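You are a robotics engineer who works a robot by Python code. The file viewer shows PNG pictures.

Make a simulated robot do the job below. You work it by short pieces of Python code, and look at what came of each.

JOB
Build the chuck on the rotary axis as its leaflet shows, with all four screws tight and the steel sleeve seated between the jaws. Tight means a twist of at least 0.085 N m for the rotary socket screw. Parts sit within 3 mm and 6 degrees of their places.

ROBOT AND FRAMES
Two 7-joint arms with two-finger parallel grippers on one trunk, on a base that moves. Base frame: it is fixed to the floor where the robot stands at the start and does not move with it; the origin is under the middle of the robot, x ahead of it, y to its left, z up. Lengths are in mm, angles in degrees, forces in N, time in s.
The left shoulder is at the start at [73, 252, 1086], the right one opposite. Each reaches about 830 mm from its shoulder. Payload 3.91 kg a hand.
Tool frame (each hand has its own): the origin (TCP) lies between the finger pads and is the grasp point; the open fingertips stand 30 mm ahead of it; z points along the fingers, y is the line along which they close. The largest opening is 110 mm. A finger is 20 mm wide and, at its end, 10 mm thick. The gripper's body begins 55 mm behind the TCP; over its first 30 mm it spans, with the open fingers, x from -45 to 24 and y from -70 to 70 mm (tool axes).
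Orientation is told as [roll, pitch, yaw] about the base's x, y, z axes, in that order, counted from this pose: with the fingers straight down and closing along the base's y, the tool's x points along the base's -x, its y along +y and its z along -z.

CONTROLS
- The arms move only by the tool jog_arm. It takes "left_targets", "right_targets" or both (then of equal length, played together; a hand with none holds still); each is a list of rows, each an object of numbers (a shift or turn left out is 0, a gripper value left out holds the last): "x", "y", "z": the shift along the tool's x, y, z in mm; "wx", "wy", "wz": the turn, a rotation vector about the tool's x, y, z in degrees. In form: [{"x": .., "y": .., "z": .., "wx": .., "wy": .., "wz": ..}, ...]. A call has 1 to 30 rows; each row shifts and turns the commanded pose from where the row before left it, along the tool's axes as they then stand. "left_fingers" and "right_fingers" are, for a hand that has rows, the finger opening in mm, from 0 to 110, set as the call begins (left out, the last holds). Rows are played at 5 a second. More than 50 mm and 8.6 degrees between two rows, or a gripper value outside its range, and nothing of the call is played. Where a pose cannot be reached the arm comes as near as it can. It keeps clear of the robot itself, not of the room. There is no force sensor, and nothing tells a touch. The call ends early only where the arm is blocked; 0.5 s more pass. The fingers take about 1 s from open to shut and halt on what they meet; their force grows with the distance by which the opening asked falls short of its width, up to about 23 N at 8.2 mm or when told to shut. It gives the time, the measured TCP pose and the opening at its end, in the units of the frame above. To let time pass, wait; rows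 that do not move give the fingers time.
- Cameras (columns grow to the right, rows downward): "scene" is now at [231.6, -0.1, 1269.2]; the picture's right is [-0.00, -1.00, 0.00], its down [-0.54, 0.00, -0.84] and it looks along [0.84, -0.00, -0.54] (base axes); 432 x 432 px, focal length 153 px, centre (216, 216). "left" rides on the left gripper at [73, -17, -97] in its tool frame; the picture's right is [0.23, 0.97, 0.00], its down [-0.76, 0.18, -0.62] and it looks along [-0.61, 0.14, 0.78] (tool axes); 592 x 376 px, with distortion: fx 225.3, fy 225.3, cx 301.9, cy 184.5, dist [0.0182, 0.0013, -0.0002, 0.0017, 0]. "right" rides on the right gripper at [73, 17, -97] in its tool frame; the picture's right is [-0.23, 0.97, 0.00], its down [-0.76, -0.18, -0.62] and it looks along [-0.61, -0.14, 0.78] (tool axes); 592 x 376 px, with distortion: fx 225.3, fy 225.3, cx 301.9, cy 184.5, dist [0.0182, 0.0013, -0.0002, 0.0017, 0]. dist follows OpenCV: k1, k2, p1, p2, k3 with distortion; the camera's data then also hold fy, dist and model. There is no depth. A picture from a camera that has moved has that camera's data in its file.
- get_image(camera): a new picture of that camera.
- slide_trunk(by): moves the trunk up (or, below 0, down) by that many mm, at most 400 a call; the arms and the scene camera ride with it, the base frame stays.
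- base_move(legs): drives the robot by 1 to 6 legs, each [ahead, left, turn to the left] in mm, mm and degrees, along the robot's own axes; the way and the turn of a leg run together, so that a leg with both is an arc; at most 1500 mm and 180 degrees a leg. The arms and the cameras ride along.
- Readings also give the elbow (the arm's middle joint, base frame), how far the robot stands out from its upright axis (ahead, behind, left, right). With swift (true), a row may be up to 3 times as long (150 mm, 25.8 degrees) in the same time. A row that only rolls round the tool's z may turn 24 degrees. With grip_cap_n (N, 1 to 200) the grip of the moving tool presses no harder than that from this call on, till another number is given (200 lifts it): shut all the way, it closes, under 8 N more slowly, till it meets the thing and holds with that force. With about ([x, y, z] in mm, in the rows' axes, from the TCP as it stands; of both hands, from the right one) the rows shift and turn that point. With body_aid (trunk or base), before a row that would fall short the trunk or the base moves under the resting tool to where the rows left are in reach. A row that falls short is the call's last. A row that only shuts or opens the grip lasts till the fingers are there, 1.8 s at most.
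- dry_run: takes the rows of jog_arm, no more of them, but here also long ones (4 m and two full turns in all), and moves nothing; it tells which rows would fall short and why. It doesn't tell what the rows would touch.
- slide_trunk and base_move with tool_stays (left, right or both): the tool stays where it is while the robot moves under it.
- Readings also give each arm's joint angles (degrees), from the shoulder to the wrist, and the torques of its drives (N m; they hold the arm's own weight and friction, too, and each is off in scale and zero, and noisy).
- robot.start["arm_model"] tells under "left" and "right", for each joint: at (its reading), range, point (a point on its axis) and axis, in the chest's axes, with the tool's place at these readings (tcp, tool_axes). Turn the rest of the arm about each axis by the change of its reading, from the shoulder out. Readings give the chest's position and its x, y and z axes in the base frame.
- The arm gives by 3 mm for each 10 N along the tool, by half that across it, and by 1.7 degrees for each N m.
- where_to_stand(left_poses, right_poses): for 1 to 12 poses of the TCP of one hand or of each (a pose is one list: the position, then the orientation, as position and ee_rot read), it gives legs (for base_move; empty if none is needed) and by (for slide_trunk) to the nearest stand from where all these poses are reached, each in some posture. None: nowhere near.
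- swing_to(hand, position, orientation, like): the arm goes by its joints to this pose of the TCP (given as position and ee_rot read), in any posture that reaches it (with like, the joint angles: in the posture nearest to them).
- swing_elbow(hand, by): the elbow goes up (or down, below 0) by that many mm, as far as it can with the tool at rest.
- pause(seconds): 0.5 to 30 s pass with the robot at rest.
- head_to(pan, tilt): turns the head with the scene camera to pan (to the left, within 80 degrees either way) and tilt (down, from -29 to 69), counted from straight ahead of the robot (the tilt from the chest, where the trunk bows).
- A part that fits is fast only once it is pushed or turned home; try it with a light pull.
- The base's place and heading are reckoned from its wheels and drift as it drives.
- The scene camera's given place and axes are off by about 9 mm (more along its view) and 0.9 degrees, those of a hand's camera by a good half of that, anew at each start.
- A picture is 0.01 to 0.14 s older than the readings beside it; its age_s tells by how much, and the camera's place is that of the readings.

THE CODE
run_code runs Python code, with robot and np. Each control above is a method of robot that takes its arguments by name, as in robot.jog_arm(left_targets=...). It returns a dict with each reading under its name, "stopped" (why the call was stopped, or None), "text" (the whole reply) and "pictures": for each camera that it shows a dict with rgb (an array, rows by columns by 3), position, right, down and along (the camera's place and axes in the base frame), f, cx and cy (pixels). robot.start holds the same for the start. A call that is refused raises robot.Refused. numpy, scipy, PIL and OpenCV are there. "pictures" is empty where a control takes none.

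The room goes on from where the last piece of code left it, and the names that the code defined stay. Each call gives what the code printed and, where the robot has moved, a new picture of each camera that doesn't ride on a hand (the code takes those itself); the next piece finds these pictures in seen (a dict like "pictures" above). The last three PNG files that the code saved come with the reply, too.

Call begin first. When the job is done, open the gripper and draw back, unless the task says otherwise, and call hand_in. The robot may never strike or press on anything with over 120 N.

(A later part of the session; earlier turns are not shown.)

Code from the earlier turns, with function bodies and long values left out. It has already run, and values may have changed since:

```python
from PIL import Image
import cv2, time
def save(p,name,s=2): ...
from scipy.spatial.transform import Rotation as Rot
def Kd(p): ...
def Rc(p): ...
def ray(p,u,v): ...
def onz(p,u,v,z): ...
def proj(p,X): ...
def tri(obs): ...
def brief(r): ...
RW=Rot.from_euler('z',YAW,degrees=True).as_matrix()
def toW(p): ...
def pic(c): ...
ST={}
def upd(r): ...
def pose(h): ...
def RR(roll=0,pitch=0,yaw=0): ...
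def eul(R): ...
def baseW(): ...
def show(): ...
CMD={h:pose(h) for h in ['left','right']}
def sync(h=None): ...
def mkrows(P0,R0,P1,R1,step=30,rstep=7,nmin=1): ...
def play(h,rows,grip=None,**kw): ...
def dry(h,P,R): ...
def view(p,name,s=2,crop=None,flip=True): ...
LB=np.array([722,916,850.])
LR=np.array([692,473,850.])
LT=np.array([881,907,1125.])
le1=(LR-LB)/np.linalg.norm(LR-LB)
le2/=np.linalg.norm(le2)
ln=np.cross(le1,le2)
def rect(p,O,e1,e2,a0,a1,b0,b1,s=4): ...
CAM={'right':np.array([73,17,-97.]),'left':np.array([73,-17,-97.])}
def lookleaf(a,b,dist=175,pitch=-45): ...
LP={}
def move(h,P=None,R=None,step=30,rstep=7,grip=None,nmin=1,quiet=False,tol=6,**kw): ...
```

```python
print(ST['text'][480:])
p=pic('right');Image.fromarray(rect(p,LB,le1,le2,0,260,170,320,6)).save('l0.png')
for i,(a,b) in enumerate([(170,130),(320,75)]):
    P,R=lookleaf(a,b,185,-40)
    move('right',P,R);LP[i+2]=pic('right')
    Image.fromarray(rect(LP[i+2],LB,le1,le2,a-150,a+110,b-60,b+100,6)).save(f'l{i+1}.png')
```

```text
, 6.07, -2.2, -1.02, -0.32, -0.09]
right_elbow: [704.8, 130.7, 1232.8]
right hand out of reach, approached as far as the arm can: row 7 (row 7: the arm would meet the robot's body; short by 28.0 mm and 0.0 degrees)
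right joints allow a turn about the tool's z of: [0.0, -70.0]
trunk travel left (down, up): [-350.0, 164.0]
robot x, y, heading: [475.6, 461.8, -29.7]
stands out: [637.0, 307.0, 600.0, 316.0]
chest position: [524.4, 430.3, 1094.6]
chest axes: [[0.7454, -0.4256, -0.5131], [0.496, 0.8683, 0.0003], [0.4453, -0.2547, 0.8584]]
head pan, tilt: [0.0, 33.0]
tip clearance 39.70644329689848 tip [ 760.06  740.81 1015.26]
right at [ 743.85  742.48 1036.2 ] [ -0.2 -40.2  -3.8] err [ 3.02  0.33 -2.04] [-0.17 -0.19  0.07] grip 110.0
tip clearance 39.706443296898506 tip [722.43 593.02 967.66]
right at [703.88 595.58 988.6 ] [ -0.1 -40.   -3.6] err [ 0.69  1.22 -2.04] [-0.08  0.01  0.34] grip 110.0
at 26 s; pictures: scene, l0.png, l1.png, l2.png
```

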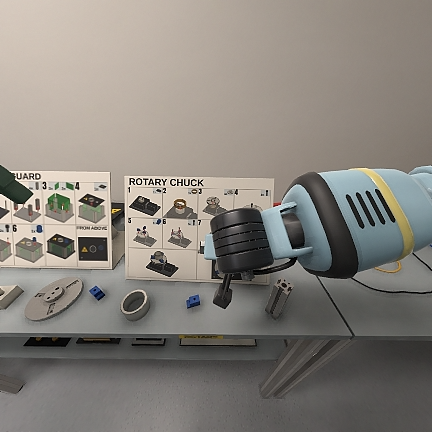

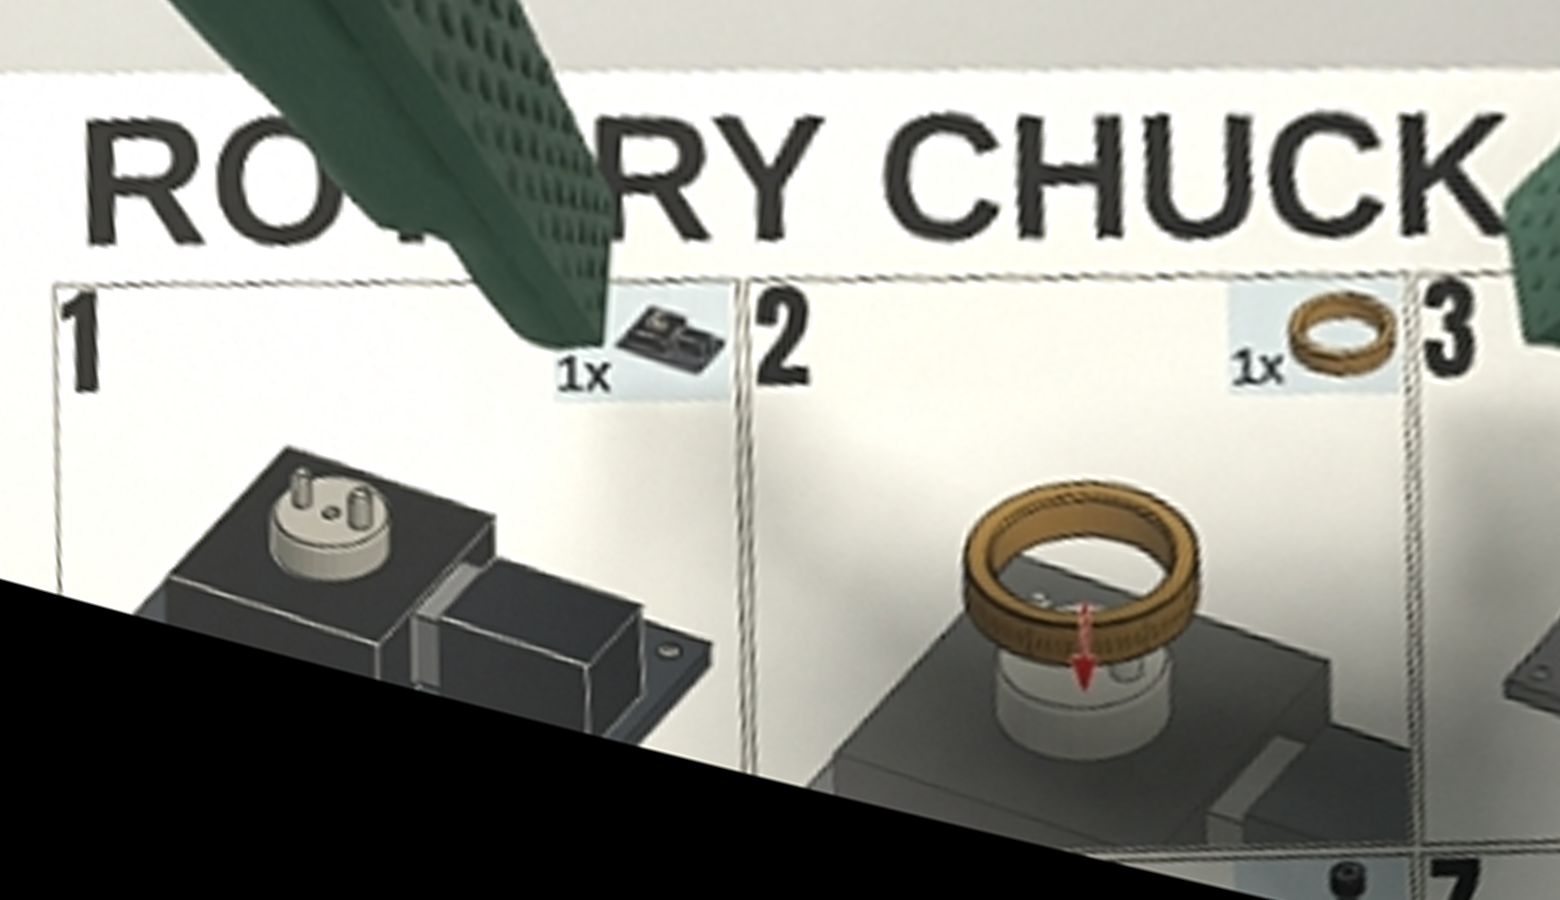

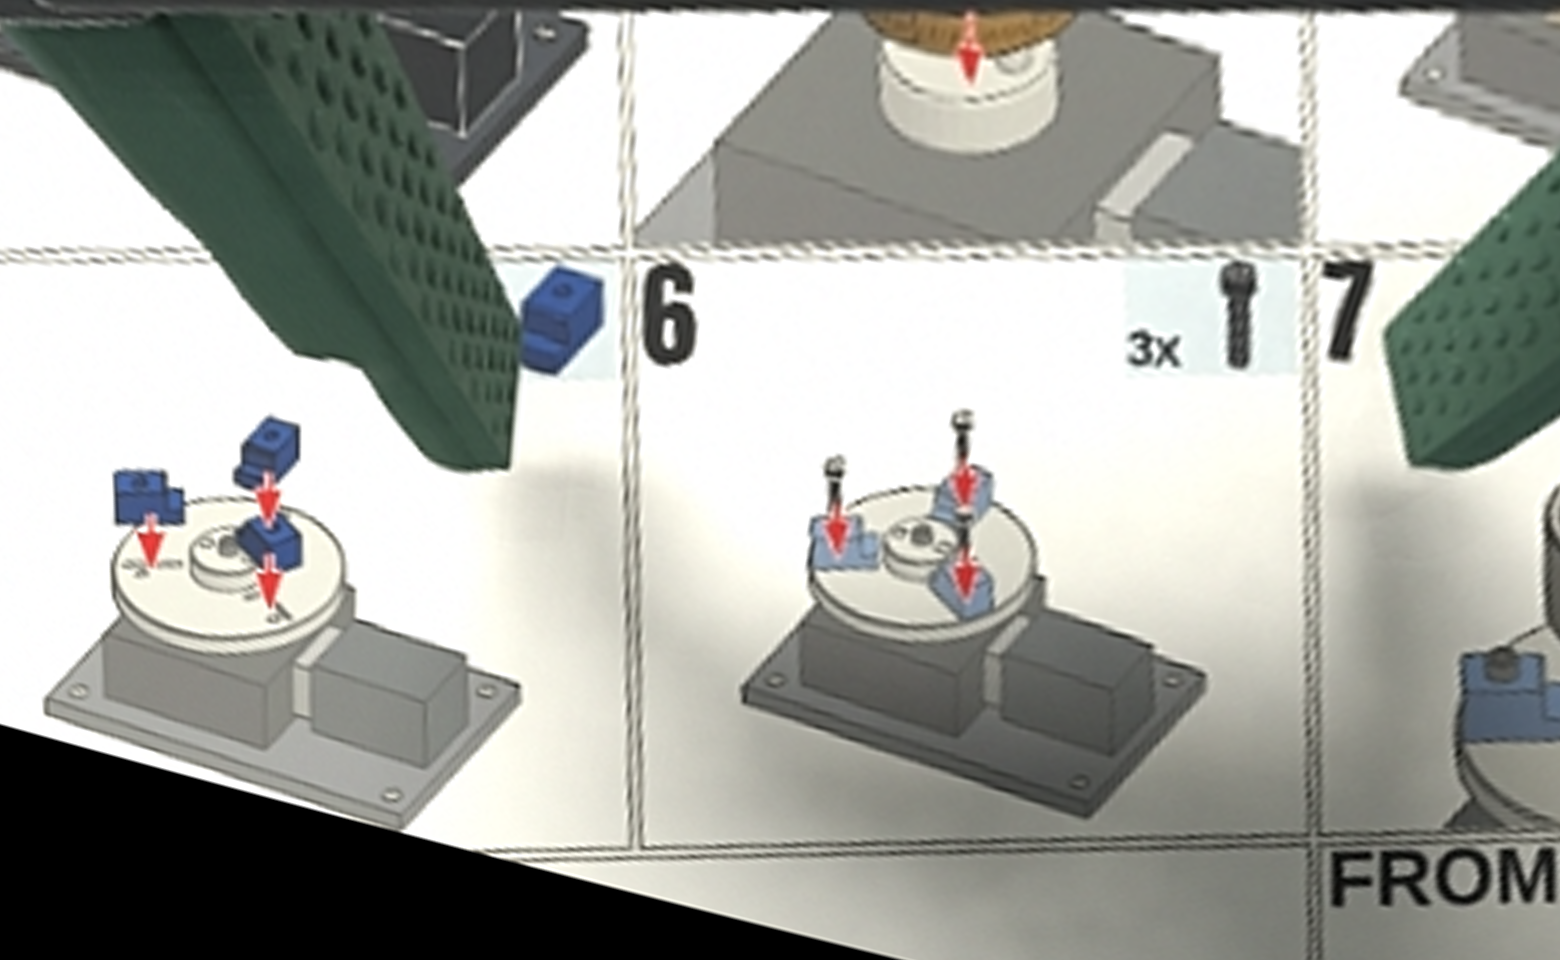

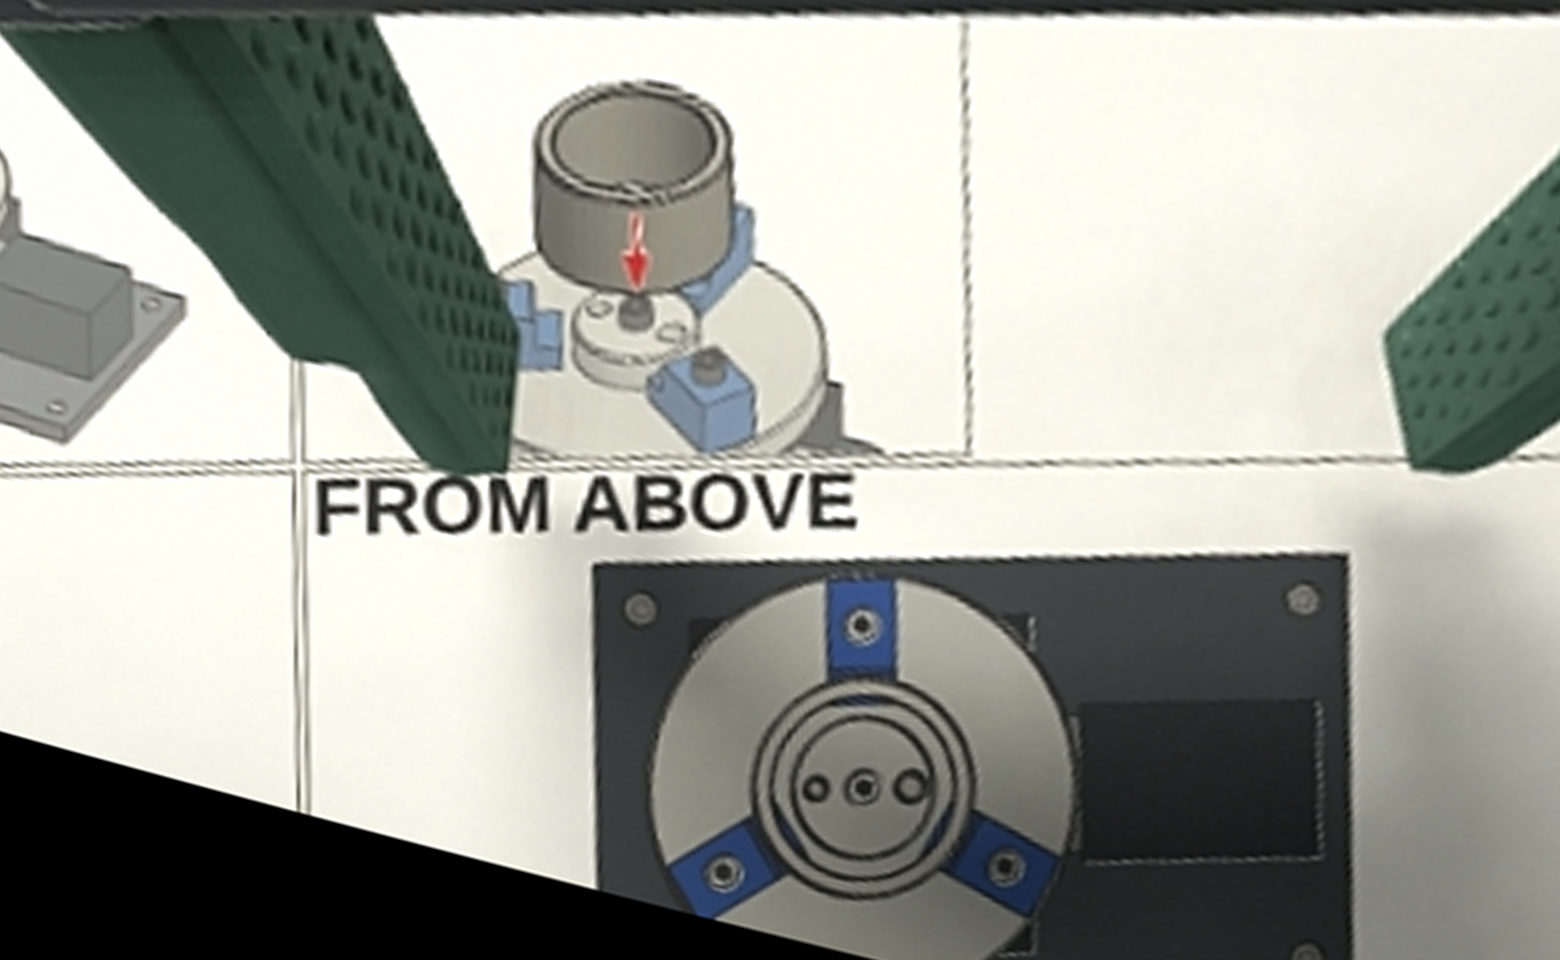

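```python
move('right',[690,560,1120],RR(0,-40,0))
r=upd(robot.slide_trunk(by=160));sync();show()
print(r['text'])
dry('right',[900,520,1300],RR(0,-20,0))
```

```text
right at [ 691.73  559.76 1119.9 ] [ -0.1 -40.1   0.1] err [ 1.73 -0.24 -0.1 ] [-0.08 -0.1   0.04] grip 110.0
left [ 616.23  952.09 1359.3 ] [ -0.2 -19.9   0.1] grip 109.9 q [117.6, 53.3, -64.3, 99.4, -85.7, 115.0, -132.8]
right [ 693.12  560.55 1274.3 ] [ -0.2 -40.    0.2] grip 110.0 q [119.8, 24.9, -87.9, 102.0, -107.4, 87.9, -103.0]
base (array([184.41, 636.82]), 0.0) trunk [-510.0, 4.0] t 29.6 stopped None
time_s: 29.6
left_position: [1007.0, 521.7, 1359.3]
left_ee_rot: [-0.2, -19.9, -29.6]
left_grip_width: 109.9
left_joint angles: [117.6, 53.3, -64.3, 99.4, -85.7, 115.0, -132.8]
left_joint torques: [15.82, -2.62, 3.6, 0.36, -0.36, 0.08, 0.1]
left_elbow: [904.7, 792.2, 1346.0]
right_position: [879.8, 143.5, 1274.3]
right_ee_rot: [-0.2, -40.0, -29.5]
right_grip_width: 110.0
right_joint angles: [119.8, 24.9, -87.9, 102.0, -107.4, 87.9, -103.0]
right_joint torques: [15.2, 0.14, 7.77, -1.25, -0.71, -0.16, -0.1]
right_elbow: [551.7, -2.9, 1372.4]
trunk travel left (down, up): [-510.0, 4.0]
robot x, y, heading: [475.7, 461.8, -29.7]
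stands out: [536.0, 280.0, 580.0, 424.0]
chest position: [464.0, 463.3, 1260.8]
chest axes: [[0.8595, -0.491, -0.142], [0.496, 0.8683, 0.0], [0.1234, -0.0704, 0.9899]]
head pan, tilt: [0.0, 33.0]
right hand would fall short: row 5 (row 5: the arm is stretched; short by 43.0 mm and 4.0 degrees; no clear posture reaches the last pose from here; it does with the base 200.0 mm ahead and 0.0 to the left; with body_aid the robot looks for a place from which the rows are in reach)
at 30 s; pictures: scene
```

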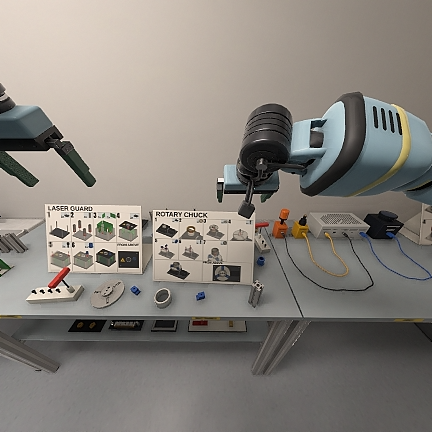

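```python
r=upd(robot.head_to(pan=0,tilt=69));p=pic('scene');view(p,'a.png',3,flip=False)
print(p['position'],p['along'])
```

```text
[ 260.06  632.55 1401.5 ] [ 0.36 -0.   -0.93]
at 31 s; pictures: scene, a.png
```

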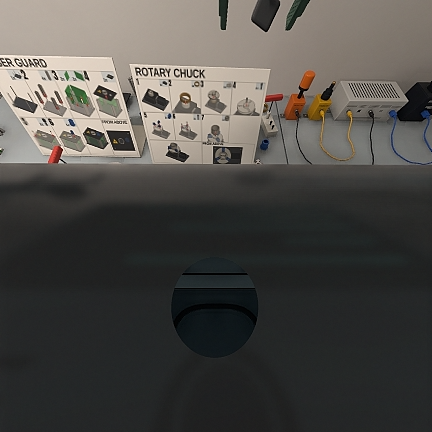

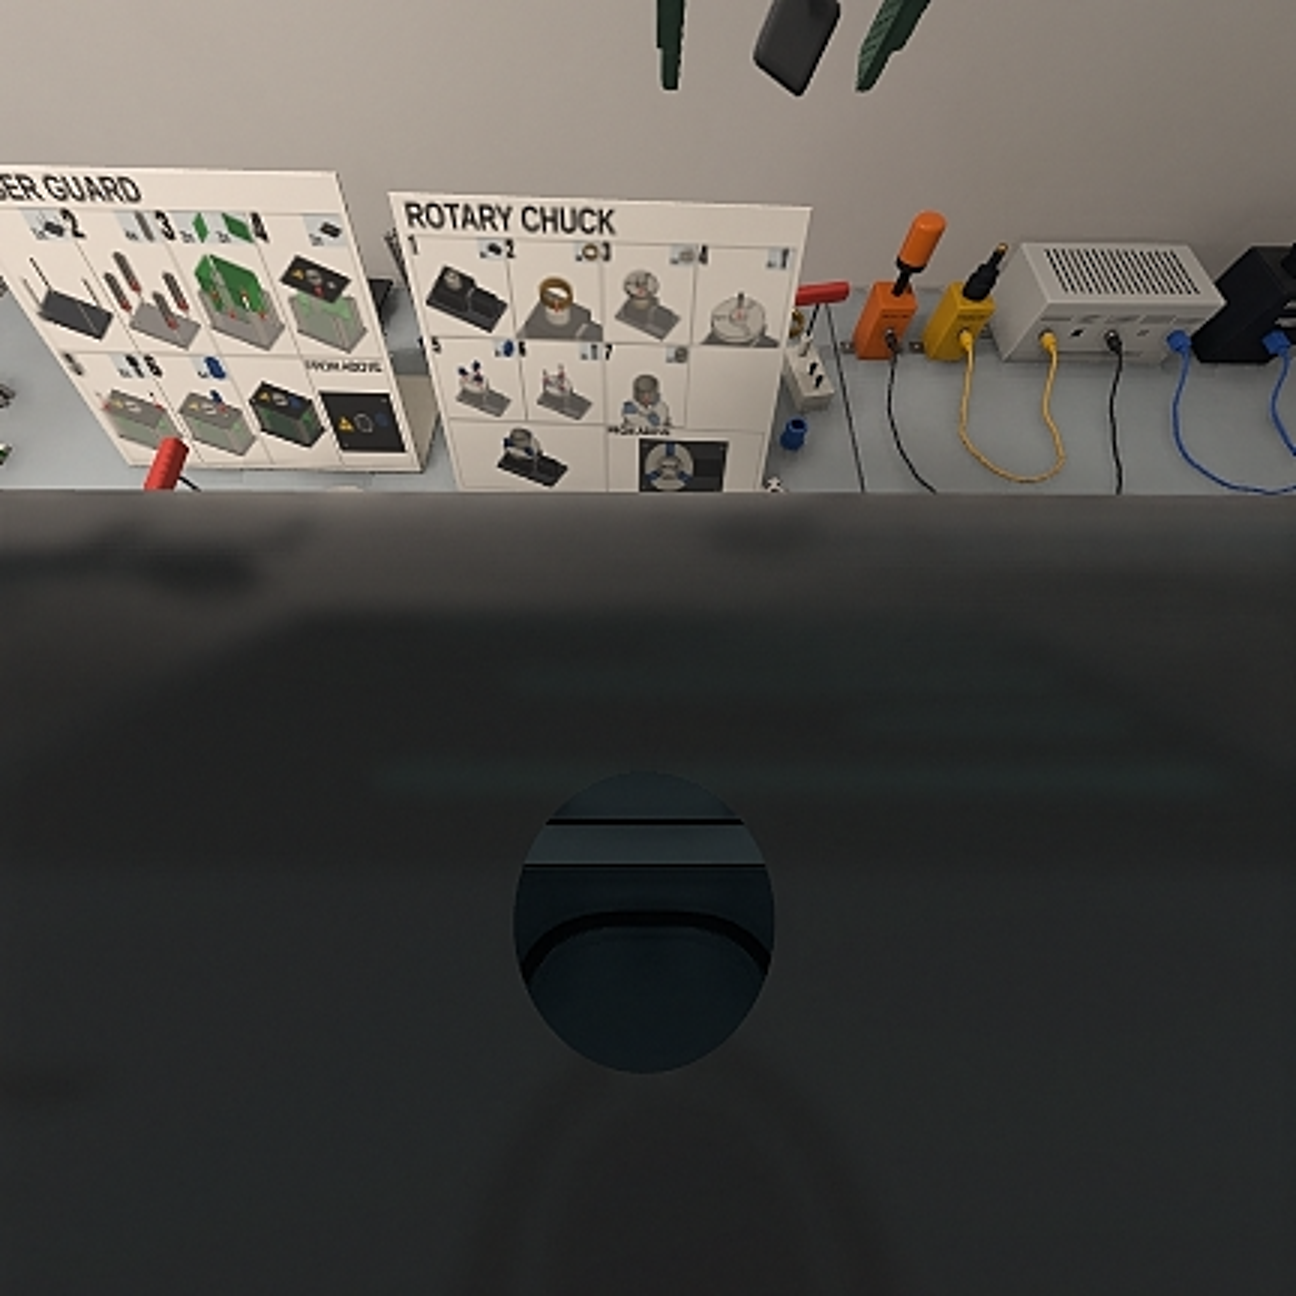

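```python
r=upd(robot.head_to(pan=0,tilt=35))
r=upd(robot.slide_trunk(by=-100,tool_stays='both'));sync();show()
print(ST['chest position'],ST['chest axes'])
dry('right',[900,520,1250],RR(0,-30,0))
dry('right',[860,520,1250],RR(0,-30,0))
```

```text
left [ 612.34  952.06 1361.7 ] [ -0.1 -20.1   0. ] grip 109.9 q [167.4, 50.2, -88.7, 88.9, -68.7, 115.2, -136.0]
right [ 690.64  560.06 1278.9 ] [ -0.1 -40.4   0.2] grip 110.0 q [143.8, 22.6, -74.2, 99.3, -99.6, 102.5, -106.1]
base (array([184.36, 636.91]), 0.0) trunk [-410.0, 104.0] t 34.9 stopped None
[511.9, 436.1, 1156.2] [[0.7823, -0.4468, -0.4341], [0.496, 0.8683, 0.0], [0.3769, -0.2153, 0.9009]]
every row is in reach
every row is in reach
at 35 s; pictures: scene
```

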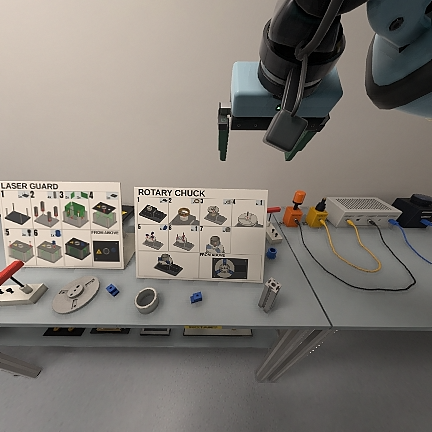

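```python
move('right',[900,480,1250],RR(0,-20,0))
A1=pic('right');view(A1,'a.png',3)
dry('left',[560,1000,1250],RR(0,0,-60))
```

```text
right at [ 884.82  485.24 1247.1 ] [  0.2 -21.3   0.1] err [-15.18   5.24  -2.9 ] [ 0.19 -1.3   0.17] grip 110.0
time_s: 37.2
left_position: [1002.2, 522.2, 1361.0]
left_ee_rot: [-0.1, -20.1, -29.7]
left_grip_width: 109.9
left_joint angles: [167.7, 50.1, -88.6, 88.7, -68.7, 115.4, -136.1]
left_joint torques: [12.05, -5.9, 2.16, -0.91, -0.36, 0.0, 0.04]
left_elbow: [895.7, 781.5, 1334.4]
right_position: [1009.0, -16.9, 1247.1]
right_ee_rot: [0.2, -21.3, -29.6]
right_grip_width: 110.0
right_joint angles: [141.6, -4.2, -84.5, 11.0, -94.2, 95.2, -164.8]
right_joint torques: [18.39, 1.11, 1.62, 1.08, -0.29, -0.
Traceback (most recent call last):
  File "code14", line 2, in <module>
    move('right',[900,480,1250],RR(0,-20,0))
    ~~~~^^^^^^^^^^^^^^^^^^^^^^^^^^^^^^^^^^^^
  File "code8", line 13, in move
    print(r['text'][:500]); sync(h); raise RuntimeError('move fell short')
                                     ^^^^^^^^^^^^^^^^^^^^^^^^^^^^^^^^^^^^^
RuntimeError: move fell short
at 37 s; pictures: scene
```

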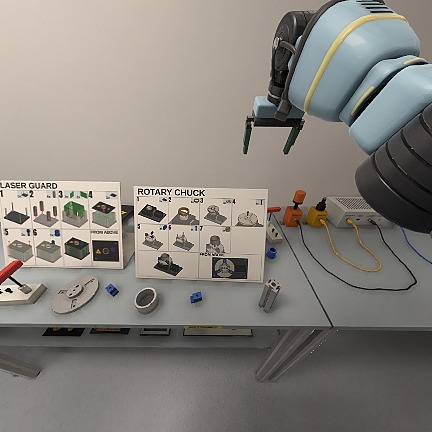

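```python
A1=pic('right');view(A1,'a.png',3)
dry('left',[600,1000,1200],RR(0,0,-60))
```

```text
left hand would fall short: row 6, 7, 8 (row 6: joint 6, 7 at its end (1 is at the shoulder); short by 18.0 mm and 7.0 degrees; another posture of the arm reaches the last pose; with body_aid the robot looks for a place from which the rows are in reach)
at 37 s; pictures: scene, a.png
```

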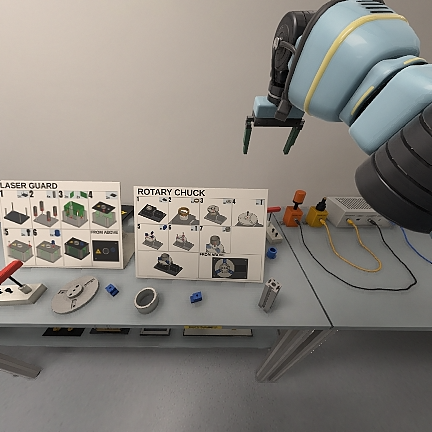

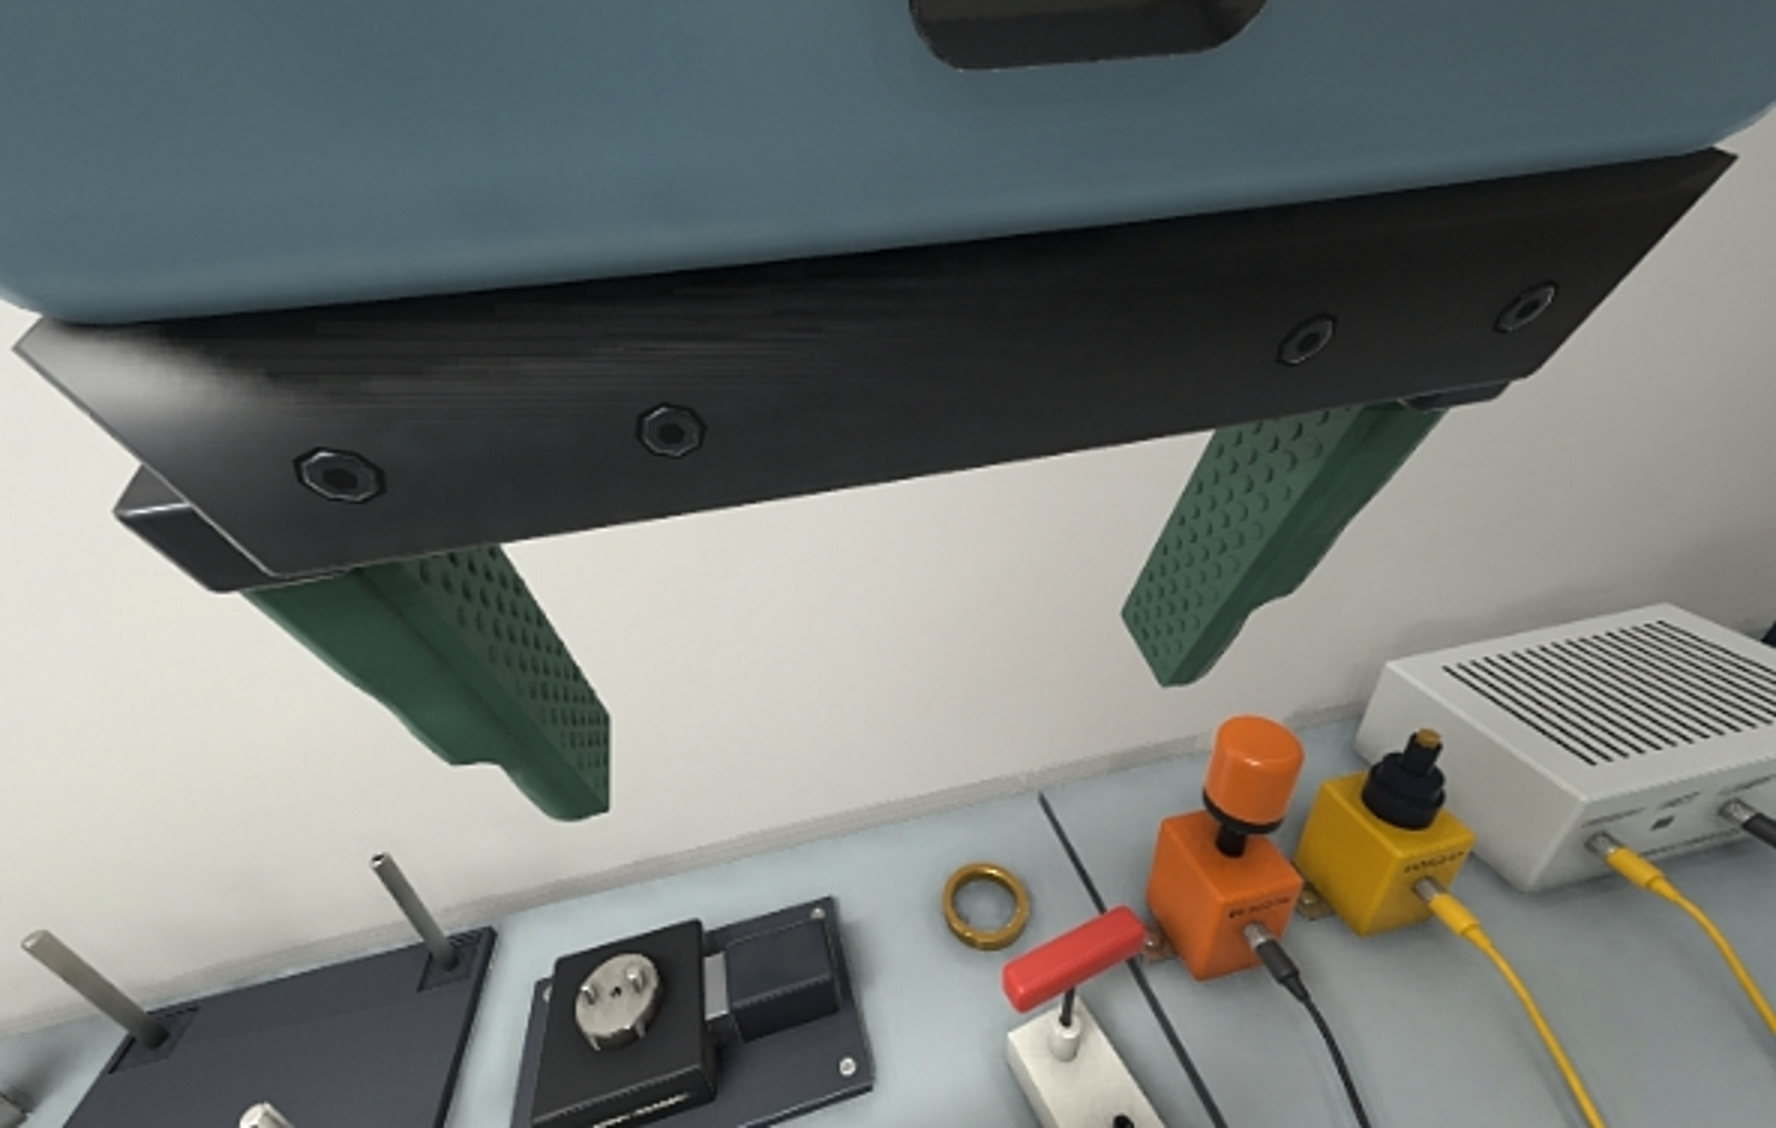

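```python
def F(u,v,s=3): return (591.5-(u+.5)/s+0.0, 375.5-(v+.5)/s+0.0)   # flipped view px -> raw px
for n,(u,v,z) in dict(spindle=(617,990,915),ring=(985,900,862),br=(873,1082,858),tr=(833,897,858),key=(1065,1020,880),back=(1040,795,850),pin=(450,965,858)).items():
    print(n,onz(A1,*F(u,v),z))
dry('right',[850,450,1200],RR(0,0,0))
```

```text
spindle [1031.08  631.16  915.  ]
ring [1058.82  395.39  862.  ]
br [973.14 496.32 858.  ]
tr [1092.93  499.55  858.  ]
key [966.17 382.   880.  ]
back [1142.66  314.8   850.  ]
pin [1116.78  766.92  858.  ]
right hand would fall short: row 1, 2, 3 (row 1: the arm is stretched; short by 9.0 mm and 4.0 degrees; no clear posture reaches the last pose from here; it does with the base 100.0 mm ahead and 0.0 to the left; it does with the tool turned by [8.0, -29.0, 0.0] degrees about the base axes; with body_aid the robot looks for a place from which the rows are in reach)
at 37 s; pictures: scene
```

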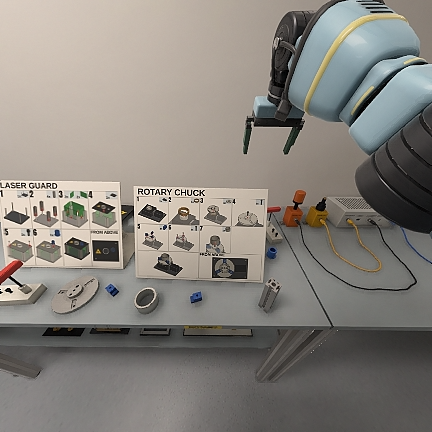

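```python
r=dry('left',[470,1050,1020],RR(0,0,-20))
if 'every row' in r['text']:
    move('left',[470,1050,1020],RR(0,0,-20))
    p=pic('left');view(p,'a.png',3);B1=p
```

```text
every row is in reach
left at [ 468.72 1051.46 1018.7 ] [  0.    0.  -19.9] err [-1.28  1.46 -1.3 ] [0.  0.  0.1] grip 109.9
at 40 s; pictures: scene, a.png
```

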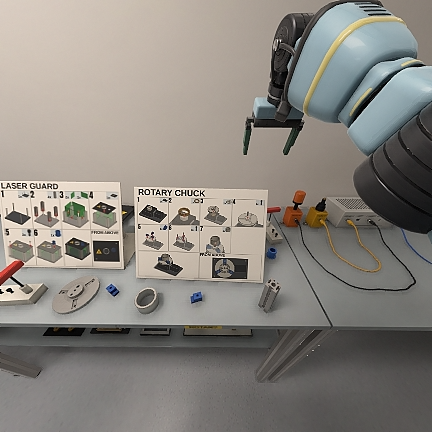

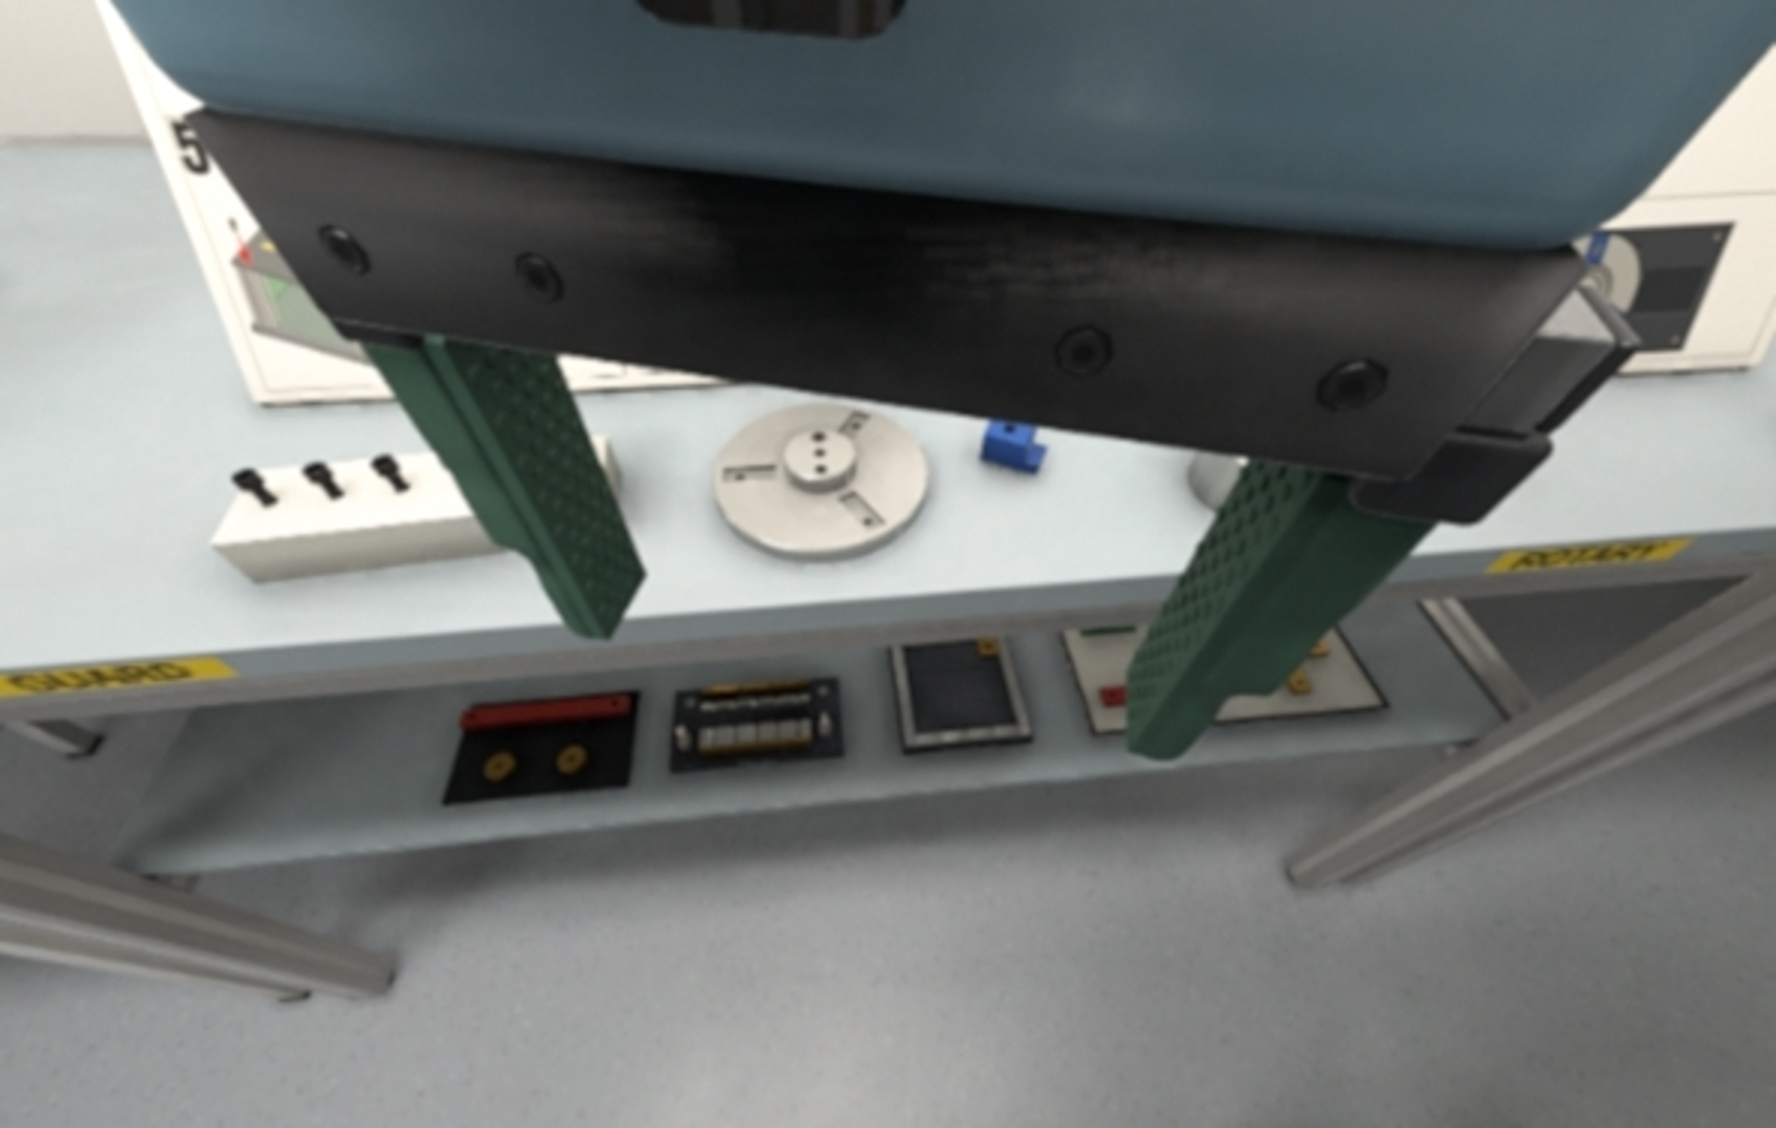

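```python
print(onz(B1,*F(1776,1128),0),onz(B1,*F(1200,1128),0),onz(B1,*F(1295,885),0),onz(B1,*F(385,992),0))
r=dry('left',[430,1050,950],RR(0,20,-20))
if 'every row' in r['text']:
    move('left',[430,1050,950],RR(0,20,-20))
    p=pic('left');view(p,'a.png',3);B2=p
```

```text
[267.89 -64.57   0.  ] [336.58 643.3    0.  ] [592.26 377.01   0.  ] [ 613.68 1710.95    0.  ]
every row is in reach
left at [ 428.64 1048.86  947.  ] [  0.1  20.1 -19.8] err [-1.36 -1.14 -3.  ] [0.12 0.06 0.17] grip 109.9
at 41 s; pictures: scene, a.png
```

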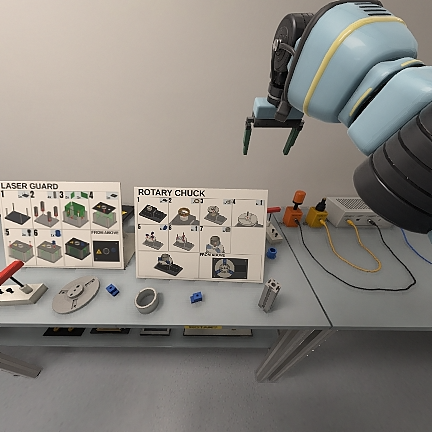

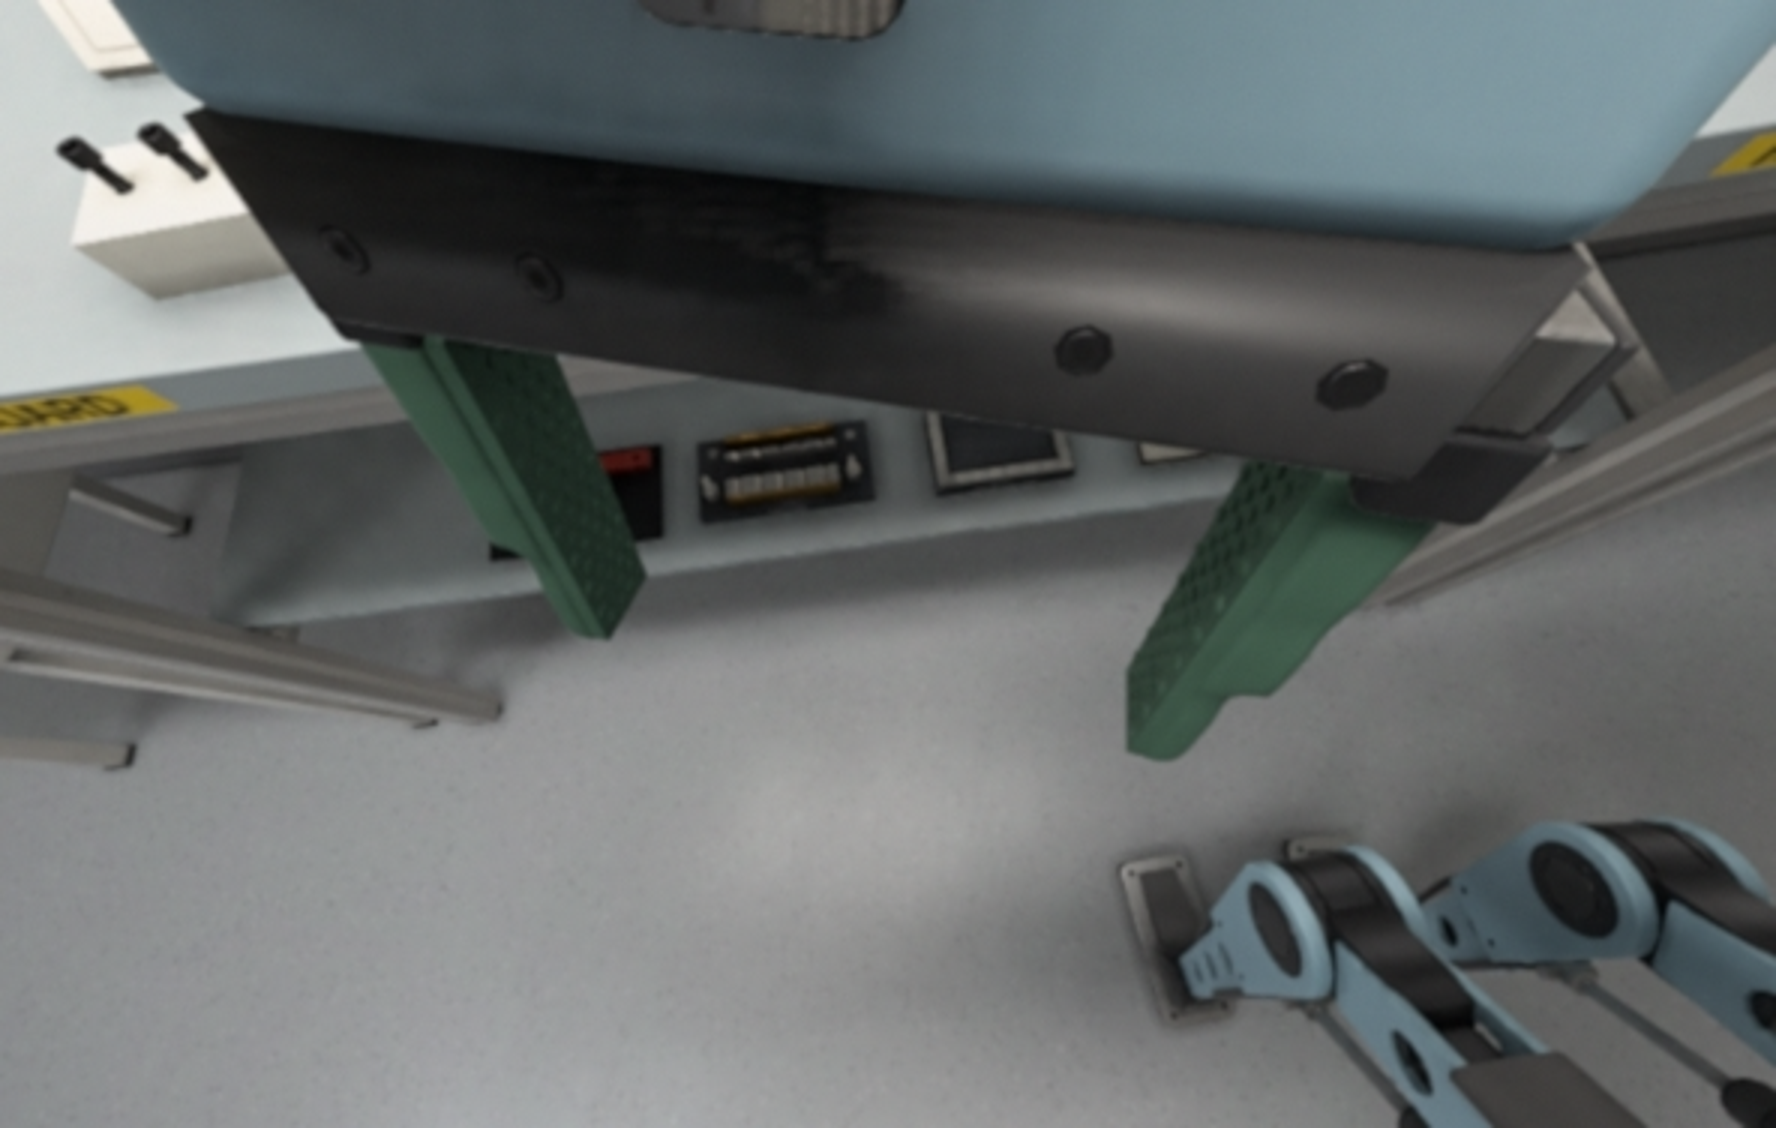

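```python
print('toe',onz(B2,*F(1150,860),0),onz(B2,*F(1310,845),0),'heel',onz(B2,*F(1200,1020),0))
for z in (350,420,480):print('knee',onz(B2,*F(1300,855),z),onz(B2,*F(1600,825),z))
print('shelf',tri([(B1,*F(447,803)),(B2,*F(493,558))]), tri([(B1,*F(905,752)),(B2,*F(940,492))]))
AM=robot.start['arm_model']
def fk(h,q,chestP=None,chestR=None,allp=False):
    m=AM[h];R=np.eye(3);t=np.zeros(3);pts=[];axs=[]
    for i in range(7):
        a=np.array(m['axis'][i]);p=np.array(m['point'][i])
        pts.append(R@p+t);axs.append(R@a)
        Ri=Rot.from_rotvec(a/np.linalg.norm(a)*np.radians(q[i]-m['at'][i])).as_matrix()
        t=R@(p-Ri@p)+t;R=R@Ri
    P=R@np.array(m['tcp'])+t;T=R@np.array(m['tool_axes']).T
    if chestP is None: chestP,chestR=chest()
    P=chestR@P+chestP;T=chestR@T;pts=np.array(pts)@chestR.T+chestP;axs=np.array(axs)@chestR.T
    return (P,T,pts,axs) if allp else (P,T)
def chest(): return RW.T@np.array(ST['chest position']),RW.T@np.array(ST['chest axes']).T
for h in ['left','right']:
    P,T,pts,axs=fk(h,ST[h+'_joint angles'],allp=True);print(P,eul(T),pose(h)[0]);print(pts);print(RW.T@ST[h+'_elbow'])
    print(np.linalg.norm(pts[3]-pts[1]),np.linalg.norm(pts[5]-pts[3]),T.T@(pts[5]-P),T.T@(pts[6]-P))
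print(chest())
```

```text
toe [277.31 741.87   0.  ] [270.57 522.9    0.  ] heel [ 83.74 730.09   0.  ]
knee [302.66 705.86 350.  ] [297.83 443.09 350.  ]
knee [311.23 738.98 420.  ] [306.88 501.97 420.  ]
knee [318.58 767.36 480.  ] [314.63 552.45 480.  ]
shelf (array([ 705.94, 1472.08,  396.49]), [0.13197198704583174, 0.13197198704594726]) (array([712.62, 977.43, 375.7 ]), [2.1701116475645086, 2.1701116475644344])
[ 429.44 1047.83  948.36] [  0.07  20.04 -19.8 ] [ 428.64 1048.86  947.  ]
[[ 246.29  813.51 1147.91]
 [ 246.32  883.51 1147.91]
 [ 238.24  983.   1145.97]
 [ 249.2  1217.56 1139.45]
 [ 340.56 1170.74 1133.95]
 [ 490.57 1025.59 1126.92]
 [ 472.84 1032.07 1075.24]]
[ 251.11 1219.64 1138.  ]
334.1719287849634 308.66227226948433 [   0.07    0.02 -190.05] [   0.1     0.04 -135.03]
[ 884.73  484.62 1248.04] [  0.11 -21.09  -0.11] [ 884.72  485.41 1247.4 ]
[[ 246.11  449.5  1147.91]
 [ 246.07  379.5  1147.91]
 [ 335.96  386.96 1190.72]
 [ 542.57  434.11 1292.14]
 [ 635.72  430.59 1335.3 ]
 [ 816.4   484.46 1425.32]
 [ 836.2   484.53 1374.07]]
[ 543.14  435.17 1290.9 ]
334.2032009092189 308.6398091230371 [  -0.04    0.09 -189.99] [  -0.07    0.09 -135.06]
(array([ 228.19,  631.52, 1156.6 ]), array([[ 0.9 ,  0.  ,  0.43],
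       [-0.  ,  1.  , -0.  ],
       [-0.43,  0.  ,  0.9 ]]))
at 41 s; pictures: none, as the robot has not moved
```

```python
move('right',[640,400,1250],RR(0,-25,0))
move('left',[440,1080,1200],RR(0,-15,0))
show()
r=upd(robot.base_move(legs=[[200,0,0]]));sync();show();print(ST['stands out'])
```

```text
right at [ 635.08  401.96 1251.5 ] [ -0.1 -25.   -0.4] err [-4.92  1.96  1.5 ] [-0.09  0.   -0.44] grip 110.0
left at [ 439.74 1080.87 1199.2 ] [ -0.4 -14.9  -0. ] err [-0.26  0.87 -0.8 ] [-0.39  0.1  -0.1 ] grip 109.9
left [ 439.74 1080.87 1199.2 ] [ -0.4 -14.9  -0. ] grip 109.9 q [105.0, 102.1, -27.8, 126.9, -61.2, 115.1, -145.6]
right [ 635.34  402.11 1251.1 ] [ -0.3 -24.6  -0.4] grip 110.0 q [148.2, 48.5, -78.2, 110.0, -79.0, 104.9, -116.2]
base (array([184.27, 636.86]), 0.0) trunk [-410.0, 104.0] t 46.5 stopped None
left [ 639.92 1081.31 1200.2 ] [ -0.2 -14.9  -0.1] grip 109.9 q [105.2, 102.1, -27.9, 126.9, -61.2, 115.1, -145.7]
right [ 835.53  401.52 1251.9 ] [ -0.1 -24.7  -0.4] grip 110.0 q [148.3, 48.5, -78.2, 110.0, -79.0, 104.9, -116.2]
base (array([385.08, 635.59]), -0.10000000000000142) trunk [-410.0, 105.0] t 48.7 stopped None
[473.0, 287.0, 653.0, 552.0]
at 49 s; pictures: scene
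```

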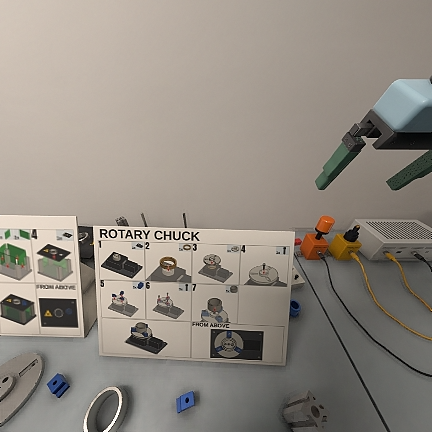

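```python
def go(h,P,R,**kw):
    P0,R0=CMD[h];rows=mkrows(P0,R0,np.array(P,float),R,50,8.5)
    r=robot.dry_run(**{h+'_targets':rows[:30]})
    if 'every row is in reach' not in r['text']: print(r['text']); raise RuntimeError('unreachable')
    return move(h,P,R,**kw)
SV={}
go('right',[900,400,1190],RR(0,-5,0));SV[0]=pic('right');view(SV[0],'a.png',3)
go('right',[930,600,1190],RR(0,-5,0));SV[1]=pic('right');view(SV[1],'b.png',3)
show()
```

```text
right at [ 900.22  401.12 1189.5 ] [-0.1 -4.9  0.2] err [ 0.22  1.12 -0.5 ] [-0.1   0.1   0.19] grip 110.0
right at [ 931.59  599.64 1190.5 ] [-0.2 -4.9  0.1] err [ 1.59 -0.36  0.5 ] [-0.2   0.1   0.08] grip 110.0
left [ 639.63 1081.02 1200.4 ] [ -0.2 -14.8  -0.1] grip 109.9 q [104.8, 102.1, -27.4, 126.9, -61.1, 115.1, -145.7]
right [ 931.59  599.64 1190.5 ] [-0.2 -4.9  0.1] grip 110.0 q [141.0, 9.2, -87.7, 66.7, -73.6, 102.8, -120.4]
base (array([385.3, 635.6]), -0.10000000000000142) trunk [-410.0, 105.0] t 51.6 stopped None
at 52 s; pictures: scene, a.png, b.png
```

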